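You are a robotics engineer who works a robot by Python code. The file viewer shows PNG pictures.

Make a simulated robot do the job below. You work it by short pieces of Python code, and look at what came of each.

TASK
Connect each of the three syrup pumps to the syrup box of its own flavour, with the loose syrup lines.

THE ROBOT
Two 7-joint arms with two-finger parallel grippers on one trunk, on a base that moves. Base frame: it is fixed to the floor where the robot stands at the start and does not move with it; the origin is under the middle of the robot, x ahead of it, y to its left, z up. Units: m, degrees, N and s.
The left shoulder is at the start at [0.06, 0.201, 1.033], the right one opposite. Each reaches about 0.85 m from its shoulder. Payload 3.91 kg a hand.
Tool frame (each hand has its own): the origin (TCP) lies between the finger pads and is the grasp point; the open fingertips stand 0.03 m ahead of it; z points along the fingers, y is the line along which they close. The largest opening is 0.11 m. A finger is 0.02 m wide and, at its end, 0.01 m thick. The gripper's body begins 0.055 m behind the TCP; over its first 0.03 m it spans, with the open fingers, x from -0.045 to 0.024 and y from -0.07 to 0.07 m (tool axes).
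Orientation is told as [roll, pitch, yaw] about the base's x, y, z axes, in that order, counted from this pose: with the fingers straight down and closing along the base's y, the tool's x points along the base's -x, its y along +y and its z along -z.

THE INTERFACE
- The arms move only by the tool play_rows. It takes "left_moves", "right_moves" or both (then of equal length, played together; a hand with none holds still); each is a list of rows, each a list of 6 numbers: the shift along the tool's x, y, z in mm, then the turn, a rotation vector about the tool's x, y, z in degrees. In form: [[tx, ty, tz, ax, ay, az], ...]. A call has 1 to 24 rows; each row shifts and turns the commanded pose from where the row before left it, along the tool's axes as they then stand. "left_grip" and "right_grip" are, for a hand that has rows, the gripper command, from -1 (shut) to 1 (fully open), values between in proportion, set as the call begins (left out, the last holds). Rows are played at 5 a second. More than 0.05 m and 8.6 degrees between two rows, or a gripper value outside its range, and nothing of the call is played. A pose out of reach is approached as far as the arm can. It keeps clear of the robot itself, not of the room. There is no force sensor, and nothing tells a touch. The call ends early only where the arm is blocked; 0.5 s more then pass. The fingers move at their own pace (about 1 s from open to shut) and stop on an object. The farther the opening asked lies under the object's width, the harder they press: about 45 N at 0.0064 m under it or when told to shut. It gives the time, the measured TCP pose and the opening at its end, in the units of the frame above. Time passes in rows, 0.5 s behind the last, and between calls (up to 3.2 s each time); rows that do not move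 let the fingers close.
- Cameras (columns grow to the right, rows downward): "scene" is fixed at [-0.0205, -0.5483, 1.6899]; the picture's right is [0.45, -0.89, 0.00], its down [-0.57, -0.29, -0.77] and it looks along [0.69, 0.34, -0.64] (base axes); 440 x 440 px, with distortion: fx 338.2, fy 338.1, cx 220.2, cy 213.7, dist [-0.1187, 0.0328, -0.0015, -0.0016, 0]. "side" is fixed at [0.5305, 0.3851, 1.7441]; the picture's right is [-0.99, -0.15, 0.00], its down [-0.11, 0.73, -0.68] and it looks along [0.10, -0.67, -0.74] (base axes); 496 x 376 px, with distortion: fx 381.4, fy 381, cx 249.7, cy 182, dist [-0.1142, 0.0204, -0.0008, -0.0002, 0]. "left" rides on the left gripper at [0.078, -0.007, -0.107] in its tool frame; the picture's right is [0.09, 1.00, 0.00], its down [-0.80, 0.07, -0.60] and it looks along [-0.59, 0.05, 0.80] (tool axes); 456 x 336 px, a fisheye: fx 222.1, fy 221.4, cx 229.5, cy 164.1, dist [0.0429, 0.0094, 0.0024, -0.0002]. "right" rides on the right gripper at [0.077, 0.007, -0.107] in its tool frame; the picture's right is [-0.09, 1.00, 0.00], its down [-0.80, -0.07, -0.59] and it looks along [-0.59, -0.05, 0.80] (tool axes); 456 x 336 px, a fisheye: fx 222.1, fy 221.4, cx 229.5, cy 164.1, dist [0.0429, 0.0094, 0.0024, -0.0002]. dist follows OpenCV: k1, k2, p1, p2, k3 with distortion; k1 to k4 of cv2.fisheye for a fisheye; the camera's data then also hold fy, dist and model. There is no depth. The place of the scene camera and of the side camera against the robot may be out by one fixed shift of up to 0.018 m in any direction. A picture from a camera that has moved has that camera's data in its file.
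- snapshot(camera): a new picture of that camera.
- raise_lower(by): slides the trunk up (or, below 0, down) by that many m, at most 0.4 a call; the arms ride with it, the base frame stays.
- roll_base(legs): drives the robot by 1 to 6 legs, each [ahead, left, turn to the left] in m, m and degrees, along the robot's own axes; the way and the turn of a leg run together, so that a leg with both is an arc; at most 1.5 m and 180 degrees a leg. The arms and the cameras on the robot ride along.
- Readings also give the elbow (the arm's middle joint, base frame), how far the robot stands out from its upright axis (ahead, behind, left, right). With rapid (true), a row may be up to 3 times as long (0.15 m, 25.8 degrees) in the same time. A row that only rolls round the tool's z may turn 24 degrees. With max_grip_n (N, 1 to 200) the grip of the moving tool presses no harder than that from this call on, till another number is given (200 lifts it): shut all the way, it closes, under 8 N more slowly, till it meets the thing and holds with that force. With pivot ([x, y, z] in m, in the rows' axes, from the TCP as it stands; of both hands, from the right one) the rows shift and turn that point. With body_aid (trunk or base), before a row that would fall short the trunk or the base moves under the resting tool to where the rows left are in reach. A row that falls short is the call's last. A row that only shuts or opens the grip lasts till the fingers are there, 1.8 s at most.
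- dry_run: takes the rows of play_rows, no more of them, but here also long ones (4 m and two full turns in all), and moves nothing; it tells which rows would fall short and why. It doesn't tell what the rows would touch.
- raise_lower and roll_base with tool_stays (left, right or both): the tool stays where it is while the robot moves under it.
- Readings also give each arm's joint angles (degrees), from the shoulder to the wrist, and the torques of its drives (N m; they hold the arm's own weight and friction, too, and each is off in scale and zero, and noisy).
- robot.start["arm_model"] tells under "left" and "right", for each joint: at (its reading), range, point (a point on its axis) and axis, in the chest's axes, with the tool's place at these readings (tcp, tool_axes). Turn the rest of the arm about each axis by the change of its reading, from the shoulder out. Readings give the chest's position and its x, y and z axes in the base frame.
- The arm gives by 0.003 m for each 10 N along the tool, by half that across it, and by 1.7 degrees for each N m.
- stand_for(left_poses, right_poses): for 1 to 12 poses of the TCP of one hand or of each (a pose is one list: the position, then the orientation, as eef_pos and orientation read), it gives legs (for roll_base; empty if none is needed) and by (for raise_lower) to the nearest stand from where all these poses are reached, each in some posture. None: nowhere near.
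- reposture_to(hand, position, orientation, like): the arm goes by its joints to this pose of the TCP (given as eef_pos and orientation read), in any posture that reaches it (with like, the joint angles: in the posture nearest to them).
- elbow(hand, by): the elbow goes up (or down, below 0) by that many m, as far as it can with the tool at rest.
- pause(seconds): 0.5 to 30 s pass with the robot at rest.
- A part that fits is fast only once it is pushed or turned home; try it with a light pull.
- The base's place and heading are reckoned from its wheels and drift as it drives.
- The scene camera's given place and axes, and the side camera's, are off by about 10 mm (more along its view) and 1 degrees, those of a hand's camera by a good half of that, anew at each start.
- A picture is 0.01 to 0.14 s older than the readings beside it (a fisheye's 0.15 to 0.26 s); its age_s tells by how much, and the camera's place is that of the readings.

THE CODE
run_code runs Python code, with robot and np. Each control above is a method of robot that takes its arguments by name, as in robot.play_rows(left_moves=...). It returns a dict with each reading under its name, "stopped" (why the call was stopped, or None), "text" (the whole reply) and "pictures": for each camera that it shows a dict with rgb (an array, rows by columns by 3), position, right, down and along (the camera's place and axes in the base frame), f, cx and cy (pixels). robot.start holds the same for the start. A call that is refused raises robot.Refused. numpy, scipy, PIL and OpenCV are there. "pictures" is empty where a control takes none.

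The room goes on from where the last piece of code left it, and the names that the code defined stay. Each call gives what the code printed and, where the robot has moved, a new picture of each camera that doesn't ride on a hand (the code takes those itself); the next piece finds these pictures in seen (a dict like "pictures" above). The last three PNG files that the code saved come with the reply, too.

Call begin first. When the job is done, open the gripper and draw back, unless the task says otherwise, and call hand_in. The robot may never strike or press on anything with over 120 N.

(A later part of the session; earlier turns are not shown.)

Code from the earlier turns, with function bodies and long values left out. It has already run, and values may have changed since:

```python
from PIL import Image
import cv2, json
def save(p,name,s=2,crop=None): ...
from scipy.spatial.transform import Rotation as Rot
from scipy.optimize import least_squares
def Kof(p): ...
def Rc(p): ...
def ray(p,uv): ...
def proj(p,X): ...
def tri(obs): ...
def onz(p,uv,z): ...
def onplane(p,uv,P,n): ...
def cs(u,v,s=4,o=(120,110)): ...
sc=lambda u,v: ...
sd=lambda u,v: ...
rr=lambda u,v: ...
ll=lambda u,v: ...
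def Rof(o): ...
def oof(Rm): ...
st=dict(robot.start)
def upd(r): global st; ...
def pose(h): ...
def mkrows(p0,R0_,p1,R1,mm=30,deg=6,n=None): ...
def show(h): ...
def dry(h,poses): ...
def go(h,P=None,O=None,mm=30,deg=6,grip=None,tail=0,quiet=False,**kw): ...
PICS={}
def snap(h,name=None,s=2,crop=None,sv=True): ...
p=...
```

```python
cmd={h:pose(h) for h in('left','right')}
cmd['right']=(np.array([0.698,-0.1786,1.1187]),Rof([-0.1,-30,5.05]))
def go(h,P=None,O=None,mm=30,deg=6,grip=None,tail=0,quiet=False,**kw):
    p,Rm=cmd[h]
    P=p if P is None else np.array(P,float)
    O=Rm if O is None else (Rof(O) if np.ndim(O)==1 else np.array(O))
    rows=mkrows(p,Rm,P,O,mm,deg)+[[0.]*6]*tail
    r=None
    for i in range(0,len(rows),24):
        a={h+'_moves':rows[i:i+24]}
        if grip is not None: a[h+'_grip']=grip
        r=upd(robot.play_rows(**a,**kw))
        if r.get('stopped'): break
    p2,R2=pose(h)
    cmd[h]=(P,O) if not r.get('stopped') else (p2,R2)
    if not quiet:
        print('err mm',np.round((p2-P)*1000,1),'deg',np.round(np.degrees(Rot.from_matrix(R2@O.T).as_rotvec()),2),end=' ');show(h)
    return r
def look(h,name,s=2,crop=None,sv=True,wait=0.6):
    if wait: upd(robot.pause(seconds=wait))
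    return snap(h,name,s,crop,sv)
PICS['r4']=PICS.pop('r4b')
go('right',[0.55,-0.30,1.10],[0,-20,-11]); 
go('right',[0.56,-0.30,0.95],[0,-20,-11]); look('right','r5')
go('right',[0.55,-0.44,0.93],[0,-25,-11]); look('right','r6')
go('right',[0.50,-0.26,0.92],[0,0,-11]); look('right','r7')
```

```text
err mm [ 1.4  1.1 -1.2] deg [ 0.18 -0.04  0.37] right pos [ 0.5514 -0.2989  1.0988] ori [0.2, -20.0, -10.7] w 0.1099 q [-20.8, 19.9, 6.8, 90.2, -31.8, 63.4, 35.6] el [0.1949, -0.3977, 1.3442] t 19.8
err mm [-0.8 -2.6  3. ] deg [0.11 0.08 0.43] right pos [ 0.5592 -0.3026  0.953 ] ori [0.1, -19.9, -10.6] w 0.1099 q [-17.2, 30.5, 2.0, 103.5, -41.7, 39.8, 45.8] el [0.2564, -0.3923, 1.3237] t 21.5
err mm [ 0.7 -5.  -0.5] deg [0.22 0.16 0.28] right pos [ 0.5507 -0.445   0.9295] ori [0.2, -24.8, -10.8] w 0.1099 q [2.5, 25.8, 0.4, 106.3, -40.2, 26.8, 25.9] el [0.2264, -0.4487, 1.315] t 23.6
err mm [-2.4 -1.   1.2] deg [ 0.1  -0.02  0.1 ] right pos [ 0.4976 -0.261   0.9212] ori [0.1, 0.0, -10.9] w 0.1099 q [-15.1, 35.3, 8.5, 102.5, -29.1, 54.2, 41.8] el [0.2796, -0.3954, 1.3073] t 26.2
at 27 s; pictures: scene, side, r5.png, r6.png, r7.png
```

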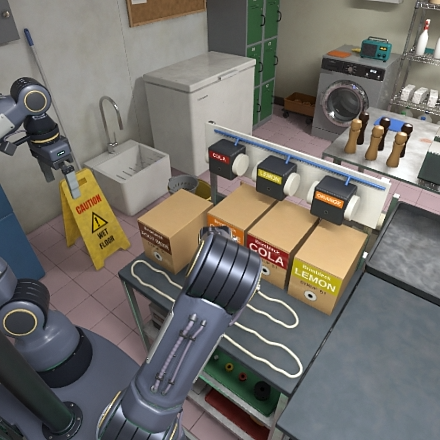

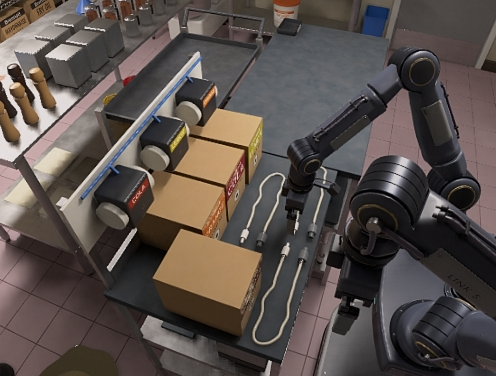

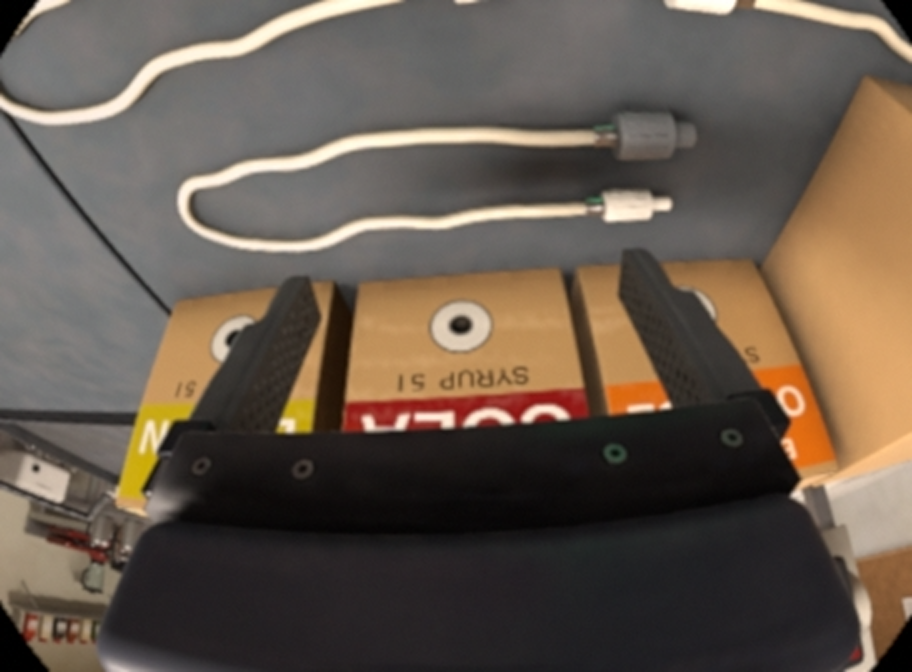

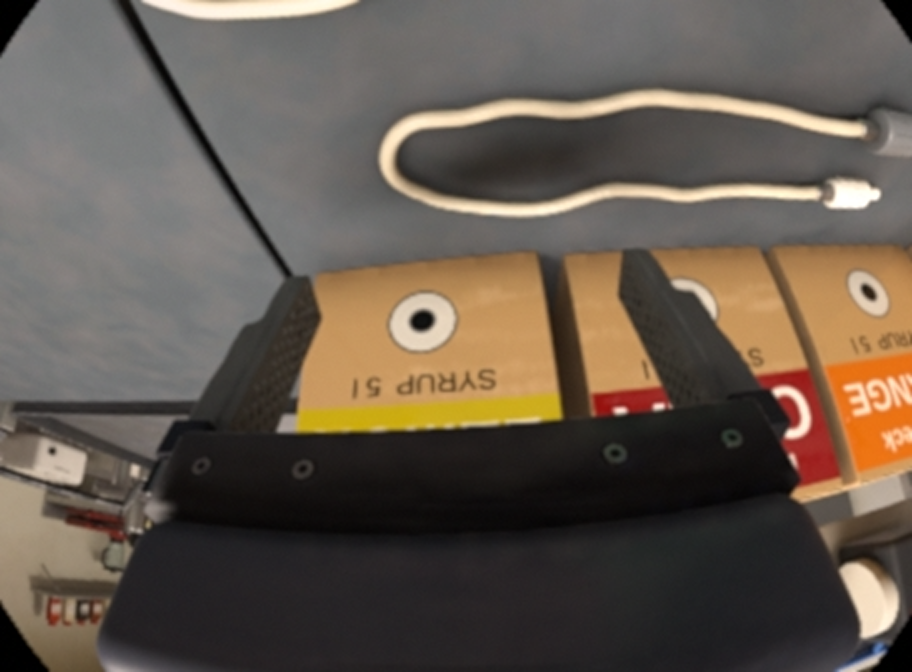

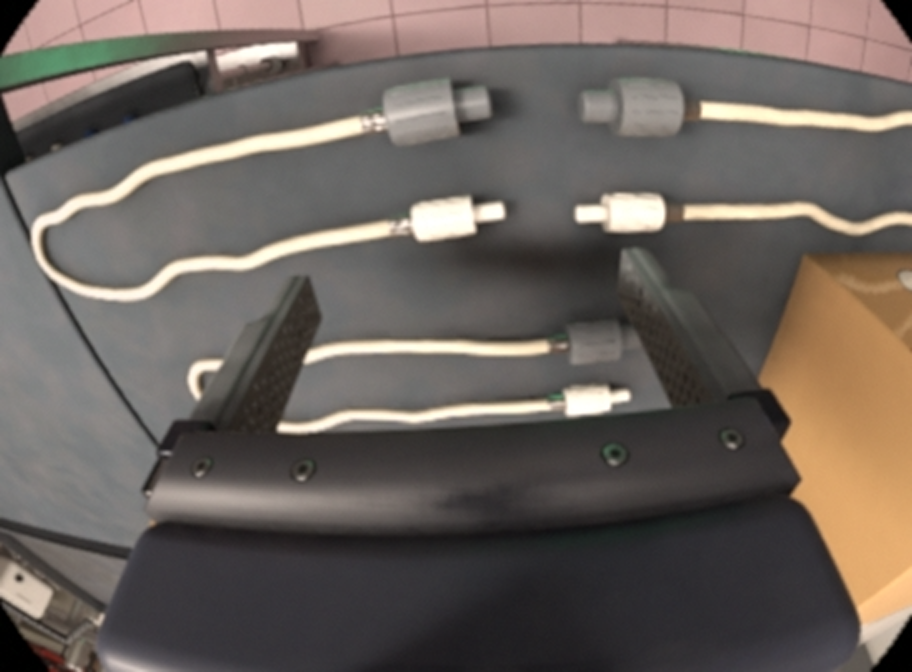

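```python
save(PICS['r7'],'z1',6,(170,25,370,135))
go('right',[0.52,-0.36,0.98],[0,-15,40]); look('right','r8')
go('right',[0.52,-0.26,1.02],[0,-10,-11],quiet=True)
go('right',[0.52,-0.24,1.02],[0,-15,-60]); look('right','r9')
```

```text
err mm [ 0.5 -4.3 -0.5] deg [-0.13  0.15  0.4 ] right pos [ 0.5205 -0.3643  0.9795] ori [0.0, -14.8, 40.4] w 0.1099 q [12.4, 23.5, 23.1, 101.3, -24.0, 51.2, -30.6] el [0.2039, -0.4664, 1.3138] t 29.1
err mm [ 0.6 -1.2  3.3] deg [ 0.18 -0.12  0.25] right pos [ 0.5206 -0.2412  1.0233] ori [0.2, -14.9, -59.8] w 0.1099 q [-32.3, 31.2, 2.1, 93.4, -35.1, 69.2, 97.8] el [0.2463, -0.3477, 1.3364] t 34.1
at 35 s; pictures: scene, side, z1.png, r8.png, r9.png
```

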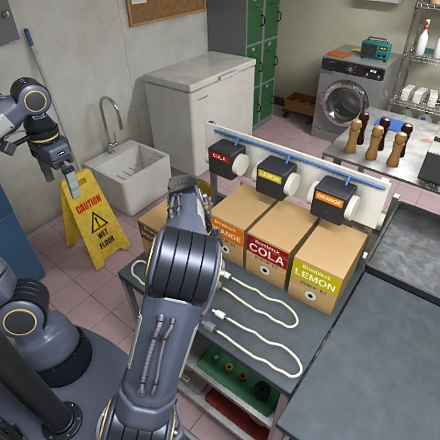

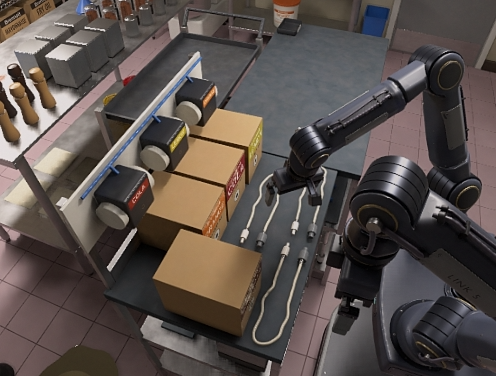

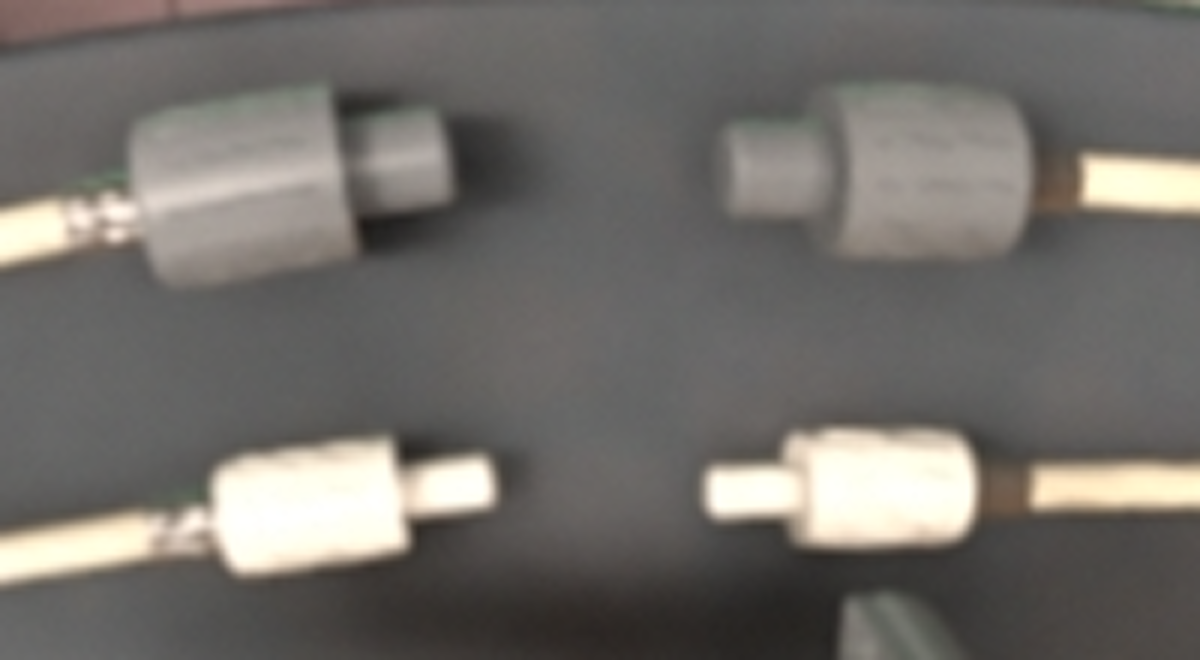

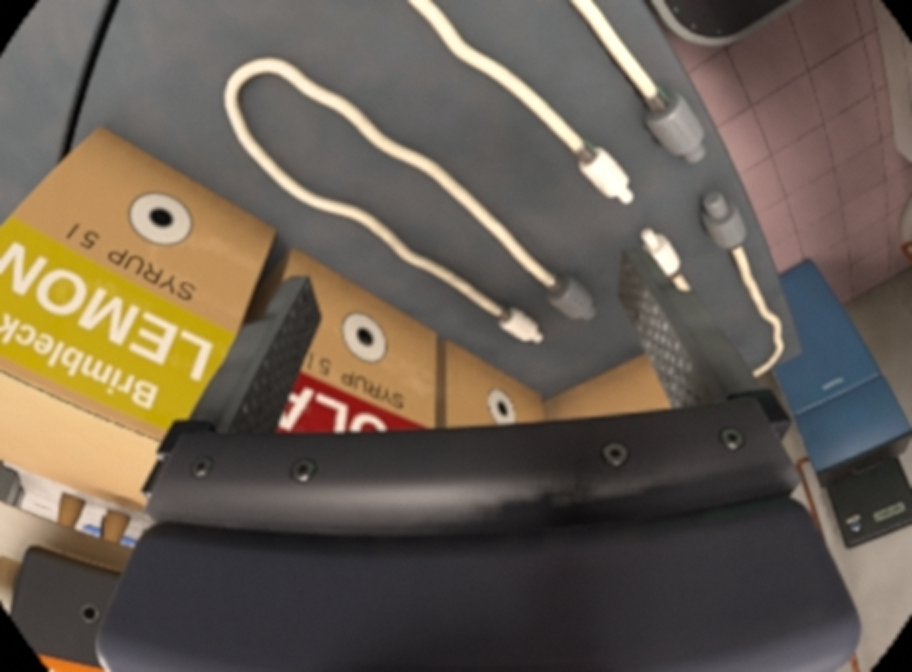

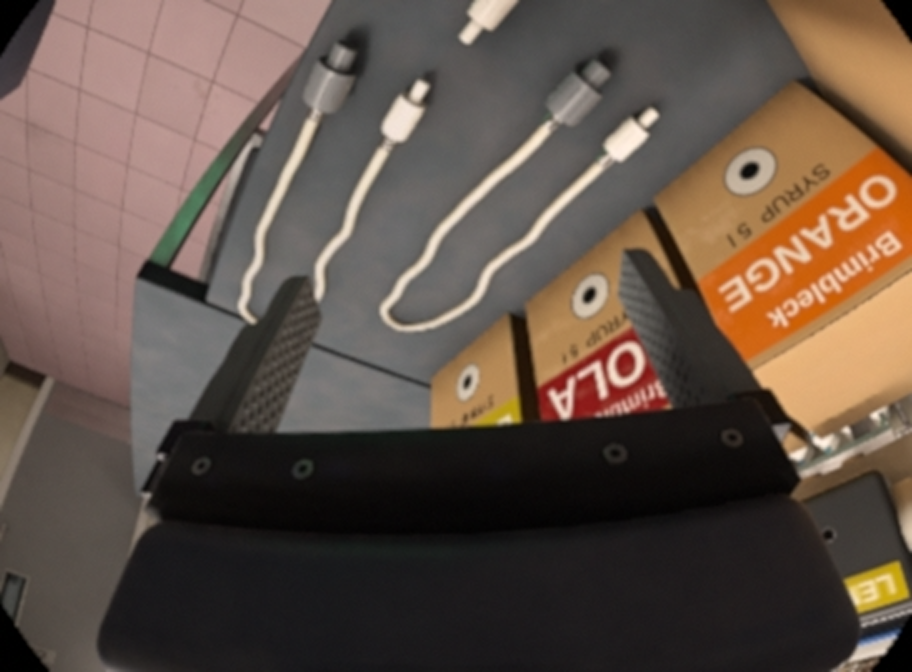

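```python
def h2(u,v): return np.array(cs(u,v,2,(0,0)))
def disc(p,uv,rad=26):
    # centre of the pale disc round a box socket (low saturation region + hole)
    im=p['rgb'].astype(np.float32); s=4
    x0,y0=int(uv[0])-rad,int(uv[1])-rad
    pad=cv2.copyMakeBorder(im,60,60,60,60,cv2.BORDER_REPLICATE)
    c=cv2.resize(pad[y0+60:y0+60+2*rad,x0+60:x0+60+2*rad],None,fx=s,fy=s,interpolation=cv2.INTER_CUBIC)
    d=(c[...,0]-c[...,2])
    m=(d<45).astype(np.uint8)
    n,lab=cv2.connectedComponents(m); l=lab[int((uv[1]-y0+.5)*s),int((uv[0]-x0+.5)*s)]
    cn=max(cv2.findContours((lab==l).astype(np.uint8),cv2.RETR_EXTERNAL,cv2.CHAIN_APPROX_NONE)[0],key=len)
    e=cv2.fitEllipse(cn)
    return (np.array(e[0])+.5)/s-.5+[x0,y0],np.array(e[1])/s
def dark(p,uv,rad=3.0):
    g=cv2.GaussianBlur(p['rgb'].astype(np.float32).mean(2),(0,0),0.5); uv=np.array(uv,float)
    Y,X=np.mgrid[:g.shape[0],:g.shape[1]]
    for i in range(5):
        m=np.hypot(X-uv[0],Y-uv[1])<rad
        lo=g[m].min(); hi=np.percentile(g[m],85); w=np.clip((lo+0.6*(hi-lo))-g,0,None)*m
        uv=np.array([(w*X).sum(),(w*Y).sum()])/w.sum()
    return uv
man={'r1':{'bLemon':(362,146),'bCola':(530,134),'bOrange':(683,132),'pOrange':(434,389),'pLemon':(622,377),'pCola':(776,360)},
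'r2':{'pOrange':(568,338),'pLemon':(835,313)},
'r3':{'pLemon':(553,334),'pCola':(821,314),'bLemon':(180,21)},
'r4':{'pOrange':(35,340),'pCola':(590,362)},
'r5':{'bCola':(461,325)},'r6':{'bLemon':(422,321),'bOrange':(868,292)},
'r8':{'bLemon':(160,217),'bCola':(364,336),'bOrange':(501,407),'pOrange':(89,613)},
'r9':{'bLemon':(468,382),'bCola':(589,295),'bOrange':(749,171),'pLemon':(828,534)}}
OBS=[]
for k,d in man.items():
    for n,uv in d.items():
        uv=h2(*uv)
        if n[0]=='b':
            u,ax=disc(PICS[k],uv); print(k,n,u,u-uv,ax,dark(PICS[k],uv,5)-u)
        else:
            u=dark(PICS[k],uv); u=dark(PICS[k],u); print(k,n,u,u-uv)
        OBS.append((k,n,u))
for n in ['bLemon','bCola','bOrange','pCola','pLemon','pOrange']:
    print(n,*tri([(PICS[k],u) for k,m,u in OBS if m==n]))
```

```text
r1 bLemon [180.4756  73.0414] [-0.2744  0.2914] [11.4034 17.4644] [-0.0688 -0.2419]
r1 bCola [264.7885  66.3405] [ 0.0385 -0.4095] [11.8499 17.1567] [-0.0461 -0.0285]
r1 bOrange [340.7578  65.7624] [-0.4922  0.0124] [ 9.2856 15.8632] [0.3686 0.0045]
r1 pOrange [216.5836 194.6939] [-0.1664  0.4439]
r1 pLemon [309.575  187.8448] [-1.175  -0.4052]
r1 pCola [387.3689 179.8884] [-0.3811  0.1384]
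r2 pOrange [283.6582 168.7478] [-0.0918 -0.0022]
r2 pLemon [417.3265 155.9776] [ 0.0765 -0.2724]
r3 pLemon [276.3273 166.8423] [0.0773 0.0923]
r3 pCola [410.1694 156.6597] [-0.0806 -0.0903]
r3 bLemon [89.3464 10.2602] [-0.4036  0.0102] [ 5.6301 22.5087] [-0.1382 -0.4063]
r4 pOrange [ 14.0321 168.6418] [-3.2179 -1.1082]
r4 pCola [292.746  180.2113] [-2.004  -0.5387]
r5 bCola [229.9512 162.7109] [-0.2988  0.4609] [23.3681 28.3365] [-0.3114 -0.0131]
r6 bLemon [210.8486 160.4726] [0.0986 0.2226] [27.349  32.0669] [-0.1964 -0.5687]
r6 bOrange [431.6858 143.5247] [-2.0642 -2.2253] [10.0629 18.255 ] [2.1724 2.1195]
r8 bLemon [ 79.679  108.8057] [-0.071   0.5557] [22.489  29.8343] [ 0.4309 -0.4589]
r8 bCola [181.6952 168.066 ] [-0.0548  0.316 ] [16.0689 24.7062] [ 0.3038 -0.3382]
r8 bOrange [249.9687 216.7841] [-0.2813 13.5341] [33.13  52.024] [  0.7296 -13.022 ]
r8 pOrange [ 44.3311 306.2012] [ 0.0811 -0.0488]
r9 bLemon [233.397  190.6573] [-0.353  -0.0927] [ 7.7405 16.7934] [-0.2385 -0.0442]
r9 bCola [294.5069 147.275 ] [0.2569 0.025 ] [13.8706 22.4588] [-0.2513 -0.1445]
r9 bOrange [374.6258  85.1645] [ 0.3758 -0.0855] [19.3499 26.3208] [-0.3297 -0.2767]
r9 pLemon [413.5163 267.0553] [-0.2337  0.3053]
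bLemon [ 0.6496 -0.4907  0.867 ] [[0.5, 0.6], [-0.1, -0.1], [0.2, -0.8], [-1.4, 1.1], [-0.7, -0.8]]
bCola [ 0.6815 -0.3328  0.8685] [[0.3, 1.0], [0.2, -1.3], [-0.9, 1.2], [-1.2, -1.0]]
bOrange [ 0.7089 -0.181   0.8754] [[1.0, 3.3], [3.7, 5.6], [0.2, -9.1], [0.1, 0.9]]
pCola [ 0.8491 -0.0916  1.08  ] [[-0.5, 0.3], [0.4, 0.3], [0.5, -0.8]]
pLemon [ 0.8139 -0.279   1.0804] [[-0.2, 0.5], [0.7, -0.0], [-0.3, 0.8], [-0.4, -1.4]]
pOrange [ 0.7823 -0.4663  1.0792] [[0.3, 0.0], [0.7, -0.4], [0.3, -0.2], [-1.5, 0.1]]
at 35 s; pictures: none, as the robot has not moved
```

```python
OBS=[(k,n,(dark(PICS[k],h2(*man[k][n]),4) if (k,n) in[('r6','bOrange'),('r8','bOrange')] else u)) for k,n,u in OBS]
sift=cv2.SIFT_create(contrastThreshold=0.02)
def gmask(h):
    m=np.zeros((336,456),np.uint8); m[:]=255
    if h=='right': poly=np.array([(140,272),(312,268),(330,320),(290,425),(650,405),(612,290),(620,240),(660,245),(800,400),(830,490),(870,640),(860,672),(90,672),(135,500),(160,415)])
    else: poly=np.array([(270,210),(300,220),(298,280),(255,355),(630,380),(592,290),(605,238),(645,245),(770,390),(810,480),(870,620),(830,672),(0,672),(0,570),(80,410),(120,340)])
    cv2.fillPoly(m,[(poly/2).astype(np.int32)],0); m=cv2.erode(m,np.ones((7,7))); return m
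def feats(p):
    if 'kp' not in p:
        g=cv2.resize(cv2.cvtColor(p['rgb'],cv2.COLOR_RGB2GRAY),None,fx=2,fy=2,interpolation=cv2.INTER_CUBIC)
        kp,de=sift.detectAndCompute(g,cv2.resize(gmask(p['cam']),None,fx=2,fy=2,interpolation=cv2.INTER_NEAREST))
        p['kp']=np.array([(np.array(k.pt)-0.25+.5)/2-.5 for k in kp]);p['de']=de;p['sz']=np.array([k.size/2 for k in kp])
    return p['kp'],p['de']
def matches(keys):
    out=[]
    for i,a in enumerate(keys):
        for b in keys[i+1:]:
            ka,da=feats(PICS[a]);kb,db=feats(PICS[b]);seen_=set()
            for m,n in cv2.BFMatcher().knnMatch(da,db,k=2):
                if m.distance<0.7*n.distance and PICS[a]['sz'][m.queryIdx]<10:
                    key=tuple(np.round(ka[m.queryIdx]))
                    if key in seen_: continue
                    X,e=tri([(PICS[a],ka[m.queryIdx]),(PICS[b],kb[m.trainIdx])])
                    if np.abs(e).max()<3 and all(np.dot(X-PICS[k]['position'],PICS[k]['along'])>0.05 for k in(a,b)):
                        out.append((a,ka[m.queryIdx],b,kb[m.trainIdx]));seen_.add(key)
    return out
RK=['r%d'%i for i in range(1,10)]
MT=matches(RK);print(len(MT))
from collections import Counter
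print(Counter((a,b) for a,_,b,_ in MT))
def corr(p,he,dv=None):
    q=dict(p);Rm=Rc(p);pos=np.array(p['position'])+Rm@he[:3];Rm=Rm@Rot.from_rotvec(he[3:]).as_matrix()
    if dv is not None: pos=pos+dv[:3];Rm=Rot.from_rotvec(dv[3:]).as_matrix()@Rm
    q['position']=pos;q['right'],q['down'],q['along']=Rm.T;return q
def nray(p,uv):
    o,d=ray(p,uv);return Rc(p).T@d
def bundle(keys,OBS,MT,sp=0.0007,sr=0.1):
    names=sorted({n for _,n,_ in OBS});X0=np.array([tri([(PICS[k],u) for k,m,u in OBS if m==n])[0] for n in names])
    ia=np.array([keys.index(m[0]) for m in MT],int);ib=np.array([keys.index(m[2]) for m in MT],int)
    ra=np.array([nray(PICS[m[0]],m[1]) for m in MT]);rb=np.array([nray(PICS[m[2]],m[3]) for m in MT])
    def un(x): return {'right':x[:6],'left':x[6:12]},x[12:12+6*len(keys)].reshape(-1,6),x[12+6*len(keys):].reshape(-1,3)
    def f(x):
        he,dv,X=un(x);C={k:corr(PICS[k],he[PICS[k]['cam']],dv[i]) for i,k in enumerate(keys)}
        r=[(proj(C[k],X[names.index(n)])-u)/0.3 for k,n,u in OBS]
        Rs=np.array([Rc(C[k]) for k in keys]);Ps=np.array([C[k]['position'] for k in keys])
        da=np.einsum('nij,nj->ni',Rs[ia],ra);db=np.einsum('nij,nj->ni',Rs[ib],rb);b=Ps[ib]-Ps[ia]
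        na=np.cross(b,da);nb=np.cross(b,db)
        e=np.einsum('ni,ni->n',na,db)/np.sqrt((na**2).sum(1)+(nb**2).sum(1))*222/0.5
        e=np.sign(e)*np.sqrt(2*np.log1p(e**2/2))
        pr=[he[h]/np.r_[[0.005]*3,[np.radians(.6)]*3] for h in he]
        return np.r_[np.ravel(r),e,np.ravel(pr),(dv/np.r_[[sp]*3,[np.radians(sr)]*3]).ravel()]
    s=least_squares(f,np.r_[np.zeros(12+6*len(keys)),X0.ravel()],x_scale=0.001)
    he,dv,X=un(s.x);cov=np.linalg.inv(s.jac.T@s.jac);sd_=np.sqrt(np.diag(cov))
    for j,h in enumerate(he): print(h,'he mm',he[h][:3]*1000,'deg',np.degrees(he[h][3:]),'sd',sd_[6*j:6*j+3]*1000,np.degrees(sd_[6*j+3:6*j+6]))
    print('rms px',np.sqrt(np.mean(s.fun[:2*len(OBS)]**2))*0.3,'epi',np.sqrt(np.mean(s.fun[2*len(OBS):2*len(OBS)+len(MT)]**2))*.5,'dv rms',np.sqrt((dv**2).mean(0))*np.r_[[1000]*3,[57.3]*3])
    for n,x,e in zip(names,X,un(sd_)[2]): print(n,x,e*1000)
    return he,dict(zip(keys,dv)),dict(zip(names,X))
HE,DV,SK=bundle(RK,OBS,MT)
```

```text
404
Counter({('r2', 'r3'): 48, ('r1', 'r3'): 35, ('r1', 'r6'): 32, ('r1', 'r2'): 29, ('r1', 'r5'): 26, ('r3', 'r4'): 22, ('r5', 'r6'): 22, ('r1', 'r9'): 21, ('r2', 'r5'): 21, ('r2', 'r6'): 19, ('r3', 'r5'): 19, ('r3', 'r6'): 19, ('r5', 'r7'): 16, ('r1', 'r8'): 14, ('r7', 'r9'): 11, ('r6', 'r8'): 10, ('r6', 'r7'): 8, ('r2', 'r4'): 6, ('r1', 'r7'): 5, ('r4', 'r9'): 5, ('r1', 'r4'): 3, ('r2', 'r7'): 3, ('r3', 'r9'): 2, ('r5', 'r8'): 2, ('r8', 'r9'): 2, ('r2', 'r8'): 1, ('r3', 'r8'): 1, ('r6', 'r9'): 1, ('r7', 'r8'): 1})
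right he mm [ 0.0044 -2.4893 -0.5189] deg [-0.1527 -0.6017  0.0279] sd [0.8172 1.608  1.2734] [0.1196 0.1324 0.1019]
left he mm [0. 0. 0.] deg [-0. -0.  0.] sd [5. 5. 5.] [0.6 0.6 0.6]
rms px 0.11055990151500185 epi 0.37099438320251027 dv rms [0.3429 0.5578 0.7058 0.0472 0.0629 0.0472]
bCola [ 0.6819 -0.3359  0.8655] [1.015  0.8441 2.3495]
bLemon [ 0.647  -0.4934  0.8662] [1.0702 0.9012 2.3681]
bOrange [ 0.7115 -0.1826  0.8653] [1.1053 0.8931 2.4363]
pCola [ 0.8492 -0.0952  1.0787] [2.8543 1.5673 2.4315]
pLemon [ 0.8152 -0.2817  1.0784] [1.1622 0.9031 2.1349]
pOrange [ 0.7778 -0.4688  1.0792] [1.2681 0.9178 2.1825]
at 35 s; pictures: none, as the robot has not moved
```

```python
def C(k):
    p=PICS[k] if isinstance(k,str) else k
    return corr(p,HE[p['cam']],DV.get(k) if isinstance(k,str) else None)
def T(**kw): 
    X,e=tri([(C(k),h2(*uv)) for k,uv in kw.items()]);return X,e
YAW=-11.0
EA=np.array([np.cos(np.radians(YAW)),np.sin(np.radians(YAW)),0]);EL=np.array([-EA[1],EA[0],0]);EZ=np.array([0,0,1.])
RR=np.array([EA,EL,EZ]).T
rk=lambda X:RR.T@np.array(X)
W=lambda a,l,z:RR@np.array([a,l,z])
for n,X in SK.items(): print(n,rk(X))
P={'A_w':T(r1=(643,59),r5=(628,206),r6=(849,194),r7=(588,401),r8=(517,324),r9=(626,139)),
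'A_g':T(r5=(644,136),r7=(595,342),r8=(570,299),r9=(574,100)),
'B_w':T(r7=(442,219),r8=(604,173),r9=(402,118)),'B_g':T(r7=(421,112),r8=(675,125),r9=(329,86)),
'C_w':T(r7=(636,212),r8=(662,256)),'C_g':T(r7=(650,107),r8=(725,227)),
'lemTR':T(r1=(279,268),r2=(302,82),r3=(41,165)),'lemTL':T(r1=(441,250),r2=(611,43),r3=(209,103)),
'colTR':T(r1=(461,251),r2=(643,53),r3=(243,99),r4=(34,101)),'colTL':T(r1=(630,243),r2=(872,77),r3=(534,58),r4=(279,87)),
'orTR':T(r2=(883,84),r3=(559,57),r4=(304,87)),'orTL':T(r1=(781,238),r3=(812,73),r4=(586,123)),
'lemBL':T(r1=(436,108),r5=(333,282),r6=(537,253),r8=(275,231),r9=(510,314)),'colBR':T(r1=(453,109),r5=(358,283),r6=(564,255),r8=(292,250),r9=(526,304)),
'colBL':T(r1=(594,102),r5=(559,269),r6=(759,246),r9=(643,210)),'orBL':T(r1=(729,107),r5=(753,262),r9=(797,81)),
'rootBR':T(r5=(867,78),r7=(806,255)),'rootTRback':T(r1=(770,262),r3=(793,137),r4=(574,182)),
}
for k,(X,e) in P.items(): print(k,X,'rack',rk(X),e)
```

```text
bCola [ 0.7334 -0.1997  0.8655]
bLemon [ 0.7292 -0.3609  0.8662]
bOrange [ 0.7333 -0.0435  0.8653]
pCola [0.8517 0.0685 1.0787]
pLemon [ 0.854  -0.1209  1.0784]
pOrange [ 0.853  -0.3118  1.0792]
A_w [ 0.6392 -0.2201  0.8316] rack [ 0.6695 -0.0941  0.8316] [[-0.2, -0.1], [-0.4, 0.3], [-0.8, 0.0], [-0.2, -0.6], [1.0, 0.6], [0.4, 0.1]]
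A_g [ 0.5879 -0.2123  0.8366] rack [ 0.6176 -0.0962  0.8366] [[-0.1, 0.8], [-0.5, 0.1], [0.2, -0.1], [-0.0, -0.5]]
B_w [ 0.4966 -0.2726  0.8324] rack [ 0.5395 -0.1728  0.8324] [[0.1, -0.2], [-0.1, 0.0], [0.0, 0.1]]
B_g [ 0.4459 -0.2659  0.8361] rack [ 0.4884 -0.1759  0.8361] [[-0.0, 0.0], [-0.4, 0.2], [-0.4, -0.2]]
C_w [ 0.5182 -0.1805  0.8293] rack [ 0.5431 -0.0783  0.8293] [[-0.2, -0.3], [-0.1, 0.2]]
C_g [ 0.4674 -0.1694  0.8343] rack [ 0.4912 -0.0771  0.8343] [[0.0, 0.2], [0.1, -0.1]]
lemTR [ 0.638  -0.5637  0.9879] rack [ 0.7338 -0.4316  0.9879] [[0.1, -0.1], [0.0, 0.2], [-0.1, 0.0]]
lemTL [ 0.6618 -0.4226  0.9887] rack [ 0.7302 -0.2886  0.9887] [[-0.8, 0.2], [0.8, 0.6], [0.6, -0.9]]
colTR [ 0.6713 -0.4071  0.9863] rack [ 0.7366 -0.2715  0.9863] [[-0.2, -0.5], [0.3, 0.3], [1.1, 0.6], [-1.0, -0.2]]
colTL [ 0.6984 -0.2647  0.9873] rack [ 0.7361 -0.1266  0.9873] [[0.9, -1.0], [-0.4, 1.0], [0.6, 0.9], [-2.0, -0.4]]
orTR [ 0.7026 -0.2523  0.9851] rack [ 0.7378 -0.1136  0.9851] [[-0.2, -1.1], [1.2, 1.3], [-0.8, -0.0]]
orTL [ 0.7292 -0.1106  0.9861] rack [0.7369 0.0305 0.9861] [[0.8, -0.4], [0.2, 1.9], [-1.4, -1.3]]
lemBL [ 0.66   -0.423   0.8241] rack [ 0.7286 -0.2893  0.8241] [[-0.7, -0.3], [0.5, 0.5], [-0.1, 0.3], [0.1, 0.6], [-0.3, -0.5]]
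colBR [ 0.6688 -0.4066  0.823 ] rack [ 0.7341 -0.2715  0.823 ] [[-0.1, -0.1], [0.8, 0.6], [-0.2, 0.4], [0.3, -0.9], [-0.2, 0.1]]
colBL [ 0.6957 -0.2658  0.8233] rack [ 0.7337 -0.1281  0.8233] [[-0.1, 0.1], [0.4, 0.1], [-0.3, 0.7], [-0.5, -0.6]]
orBL [ 0.7259 -0.1121  0.8241] rack [0.7339 0.0285 0.8241] [[0.2, 0.4], [-0.2, -0.2], [-0.3, -0.3]]
rootBR [ 0.5718 -0.0681  0.8244] rack [0.5742 0.0423 0.8244] [[-0.1, -0.1], [0.1, 0.1]]
rootTRback [ 0.7754 -0.1078  0.9893] rack [0.7817 0.0421 0.9893] [[-0.2, -0.5], [1.3, 0.7], [-0.9, -0.0]]
at 35 s; pictures: none, as the robot has not moved
```

```python
def RO(pitch,yaw,roll=0): return Rof([roll,pitch,YAW+yaw])
def camrel(h):
    ps=[p for p in PICS.values() if p['cam']==h]
    if not ps: return np.array([0.078,-0.007,-0.107]),np.array([[0.088,0.996,0],[-0.8,0.07,-0.595],[-0.593,0.052,0.804]]).T
    t=np.mean([p['Rt'].T@(p['position']-p['tcp']) for p in ps],0)
    Rm=Rot.from_matrix([p['Rt'].T@Rc(p) for p in ps]).mean().as_matrix();return t,Rm
go('right',W(0.55,-0.24,1.08),RO(-40,0),grip=-0.5)
print(dry('left',[(W(0.52,0.03,1.17),RO(-55,-90))]))
go('left',W(0.52,0.03,1.17),RO(-55,-90))
look('left','l1')
```

```text
err mm [ 0.6 -1.4 -0.1] deg [ 0.04  0.2  -0.1 ] right pos [ 0.4947 -0.3419  1.0799] ori [0.0, -39.8, -11.1] w 0.0277 q [-22.5, 2.2, 0.8, 118.6, -52.9, 38.0, 52.6] el [0.0916, -0.4201, 1.3511] t 37.1
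every row is in reach
err mm [-0.4  1.4  1.4] deg [-0.01 -0.06  0.38] left pos [ 0.5158 -0.0684  1.1714] ori [0.1, -55.0, -100.7] w 0.1102 q [-29.0, 9.5, -31.3, 93.6, 40.4, 81.5, -99.0] el [0.2467, 0.1603, 1.3543] t 41.1
at 42 s; pictures: scene, side, l1.png
```

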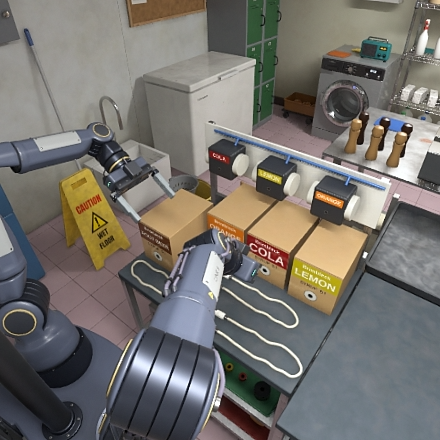

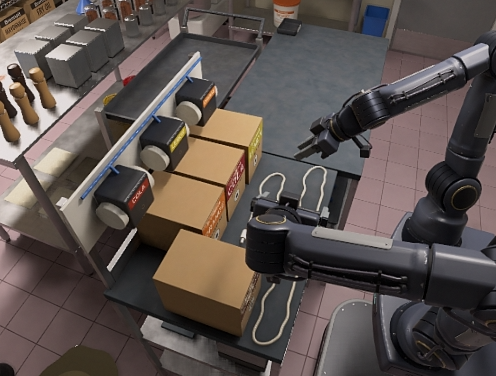

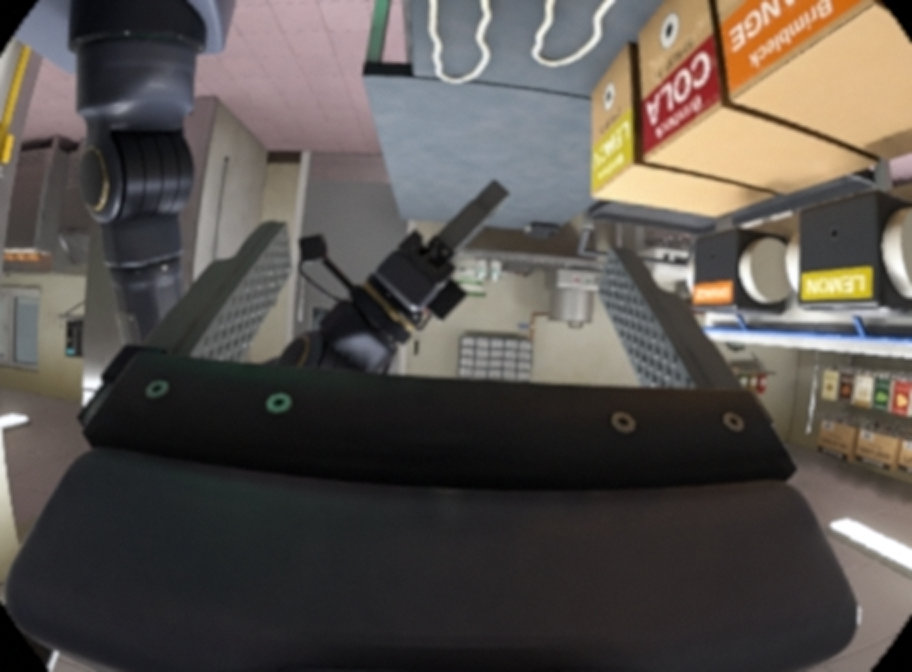

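```python
def ortho(p,O,ex,ey,xr,yr,name=None,res=0.00025,grid=0.01,marks=()):
    xs=np.arange(xr[0],xr[1],res);ys=np.arange(yr[1],yr[0],-res);X,Y=np.meshgrid(xs,ys)
    Pw=np.array(O)+X[...,None]*np.array(ex)+Y[...,None]*np.array(ey)
    u=proj(p,Pw.reshape(-1,3)).reshape(X.shape+(2,)).astype(np.float32)
    im=cv2.remap(p['rgb'],u[...,0],u[...,1],cv2.INTER_CUBIC); raw=im.copy()
    if grid:
        ov=im.copy()
        for g in np.arange(np.ceil(xr[0]/grid),xr[1]/grid):
            c=int(round((g*grid-xr[0])/res));cv2.line(ov,(c,0),(c,im.shape[0]),(0,255,255) if g else (255,0,0),1)
        for g in np.arange(np.ceil(yr[0]/grid),yr[1]/grid):
            c=int(round((yr[1]-g*grid)/res));cv2.line(ov,(0,c),(im.shape[1],c),(0,255,255) if g else (255,0,0),1)
        im=cv2.addWeighted(im,.65,ov,.35,0)
        for g in np.arange(np.ceil(xr[0]/grid),xr[1]/grid):
            cv2.putText(im,'%d'%round(g*grid*1000),(int((g*grid-xr[0])/res)+2,12),0,.38,(255,255,0),1)
        for g in np.arange(np.ceil(yr[0]/grid),yr[1]/grid):
            cv2.putText(im,'%d'%round(g*grid*1000),(2,int((yr[1]-g*grid)/res)-2),0,.38,(255,255,0),1)
    if name: Image.fromarray(im).save(name+'.png')
    return im if grid else raw
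p,Rm=pose('right')
q=dict(C('l1'));q['rgb']=(255*(q['rgb']/255.)**0.6).astype(np.uint8)
ortho(q,p,Rm[:,2],-Rm[:,0],(-0.2,0.05),(-0.12,0.08),'o1',grid=0.02);
```

```text
at 42 s; pictures: o1.png
```

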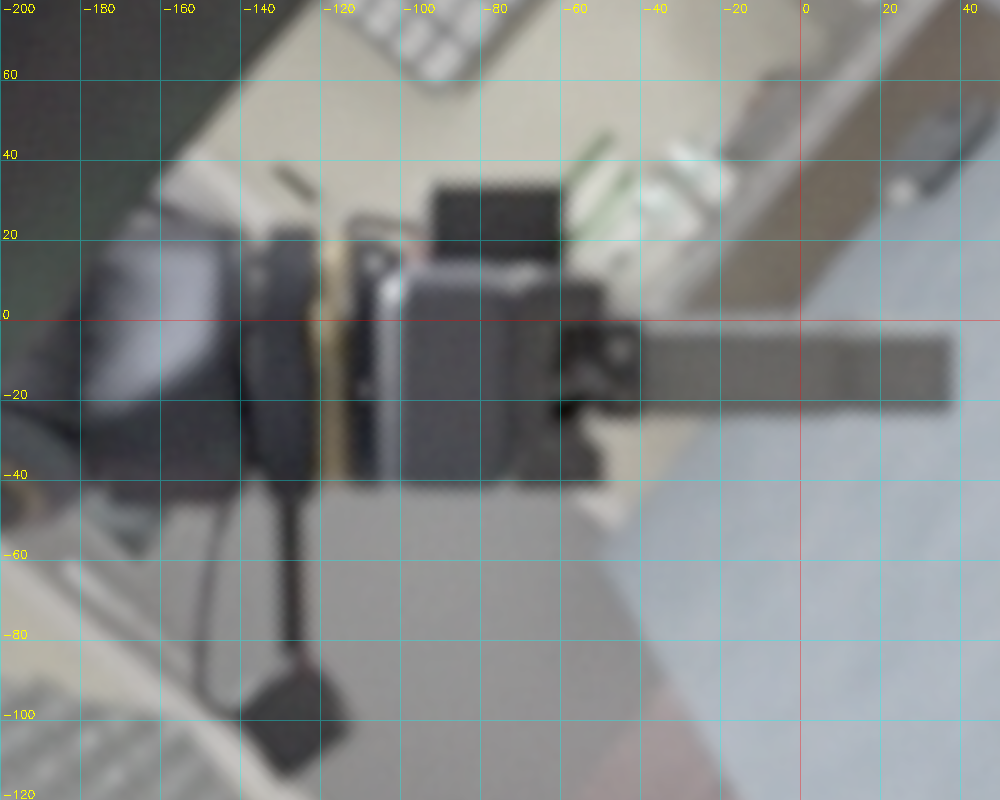

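```python
go('right',W(0.50,-0.26,1.10),RO(-40,90)); look('left','l2')
go('right',W(0.45,-0.50,1.15),RO(-30,30))
go('left',W(0.55,-0.10,1.05),RO(-25,-60)); look('left','l3')
go('left',W(0.60,-0.10,1.10),RO(-30,0)); look('left','l4')
```

```text
err mm [ 0.2 -2.1 -0.2] deg [0.13 0.13 0.13] right pos [ 0.4414 -0.3527  1.0998] ori [0.2, -40.1, 79.0] w 0.0277 q [-13.4, 7.4, -19.6, 99.3, 23.0, 77.4, -102.3] el [0.1251, -0.4224, 1.3483] t 45.6
err mm [ 0.3 -2.3  0.6] deg [0.16 0.06 0.  ] right pos [ 0.3466 -0.579   1.1506] ori [0.2, -30.0, 18.9] w 0.0277 q [1.7, -11.3, -27.7, 93.1, 4.4, 73.2, -65.3] el [0.0138, -0.4061, 1.3453] t 48.8
err mm [0.9 1.  0.2] deg [-0.03  0.09  0.46] left pos [ 0.5217 -0.2021  1.0502] ori [-0.1, -25.0, -70.5] w 0.1102 q [-58.7, 28.0, -38.0, 98.7, 17.9, 47.6, -46.6] el [0.258, 0.0443, 1.3597] t 51.5
err mm [-1.  -0.3  1. ] deg [-0.09  0.02  0.65] left pos [ 0.5689 -0.2129  1.101 ] ori [-0.1, -30.0, -10.3] w 0.1102 q [-81.7, 45.9, -67.6, 88.2, 14.1, 50.4, 18.4] el [0.1882, -0.0631, 1.3351] t 54.7
at 55 s; pictures: scene, side, l2.png, l3.png, l4.png
```

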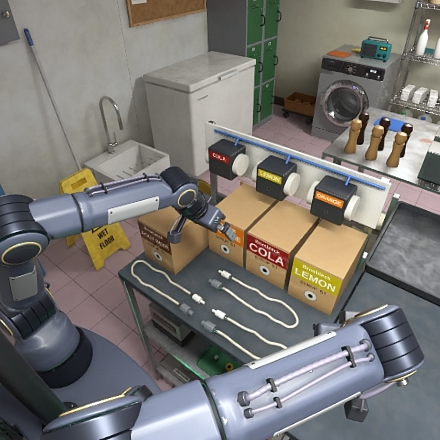

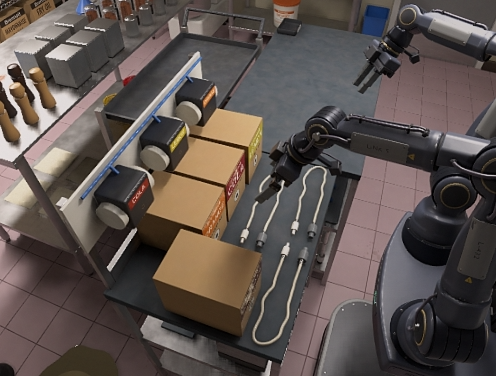

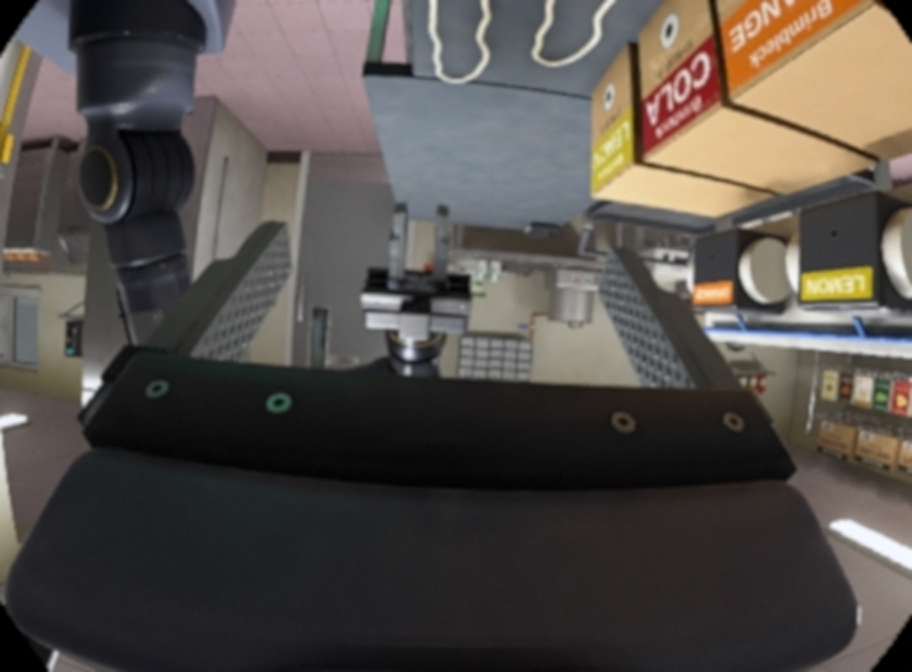

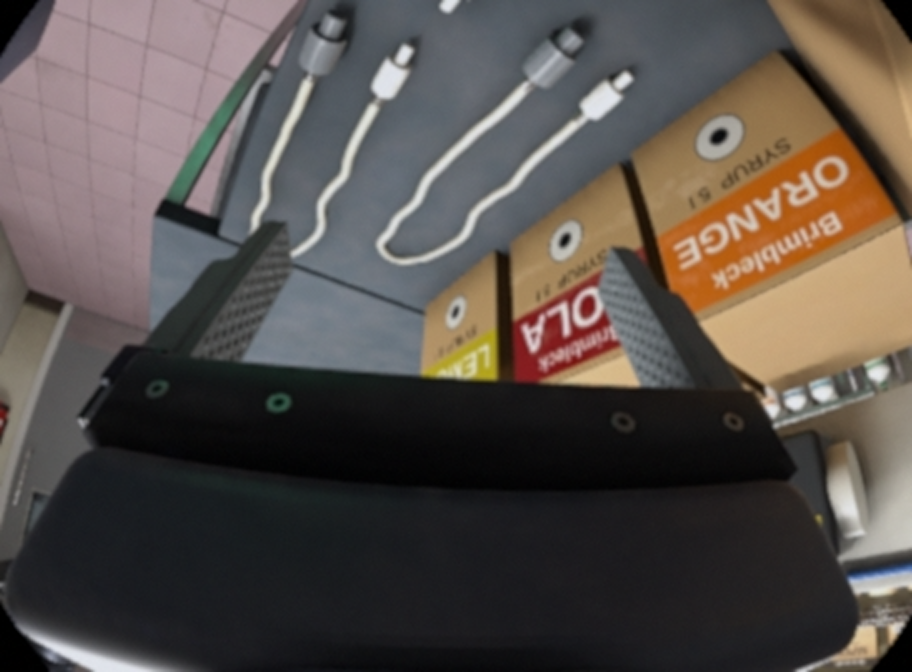

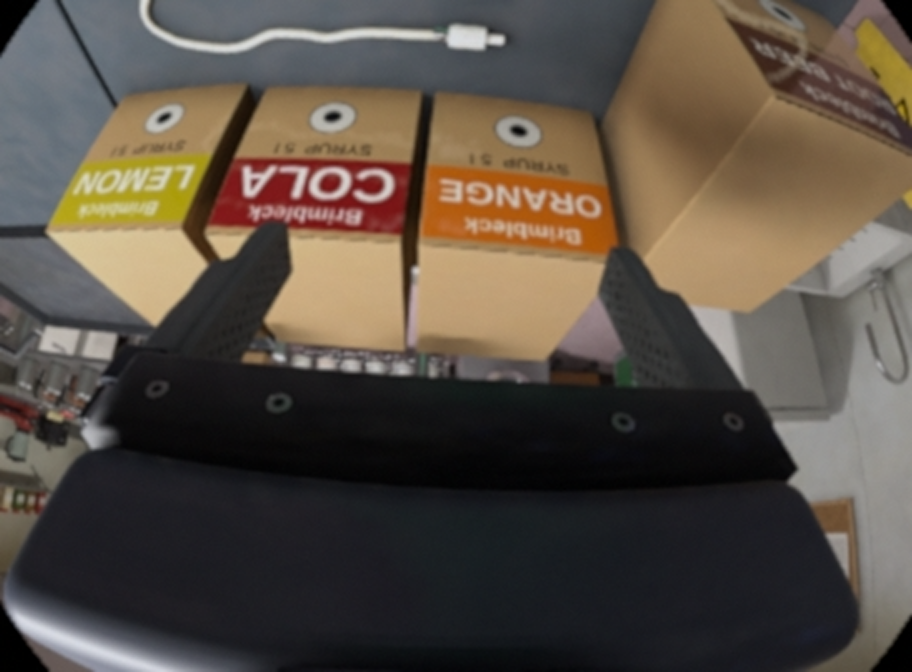

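```python
go('left',W(0.72,0.02,1.12),RO(-42,0)); look('left','l5')
go('left',W(0.72,-0.10,1.12),RO(-45,-35)); look('left','l6')
go('left',W(0.58,-0.14,1.08),RO(-25,-25),quiet=True)
go('left',W(0.60,-0.16,0.93),RO(-25,-25)); look('left','l7')
```

```text
err mm [-2.2  3.   4.1] deg [0.26 0.15 0.5 ] left pos [ 0.7084 -0.1147  1.1241] ori [0.3, -41.8, -10.7] w 0.1102 q [-59.9, 41.1, -63.0, 81.6, 15.2, 36.7, 1.3] el [0.2724, -0.0282, 1.3385] t 56.9
err mm [-0.9  2.1  2.6] deg [0.07 0.07 0.6 ] left pos [ 0.6868 -0.2334  1.1226] ori [0.0, -44.9, -45.4] w 0.1102 q [-45.0, 37.4, -32.9, 75.8, 21.4, 35.8, -30.1] el [0.3147, 0.0132, 1.335] t 59.1
err mm [-1.1 -0.3  0. ] deg [ 0.07 -0.05  0.44] left pos [ 0.5573 -0.2718  0.93  ] ori [0.1, -25.0, -35.6] w 0.1102 q [-61.4, 52.5, -38.3, 95.3, 19.0, 27.0, -5.2] el [0.2782, -0.0903, 1.3064] t 62.9
at 63 s; pictures: scene, side, l5.png, l6.png, l7.png
```

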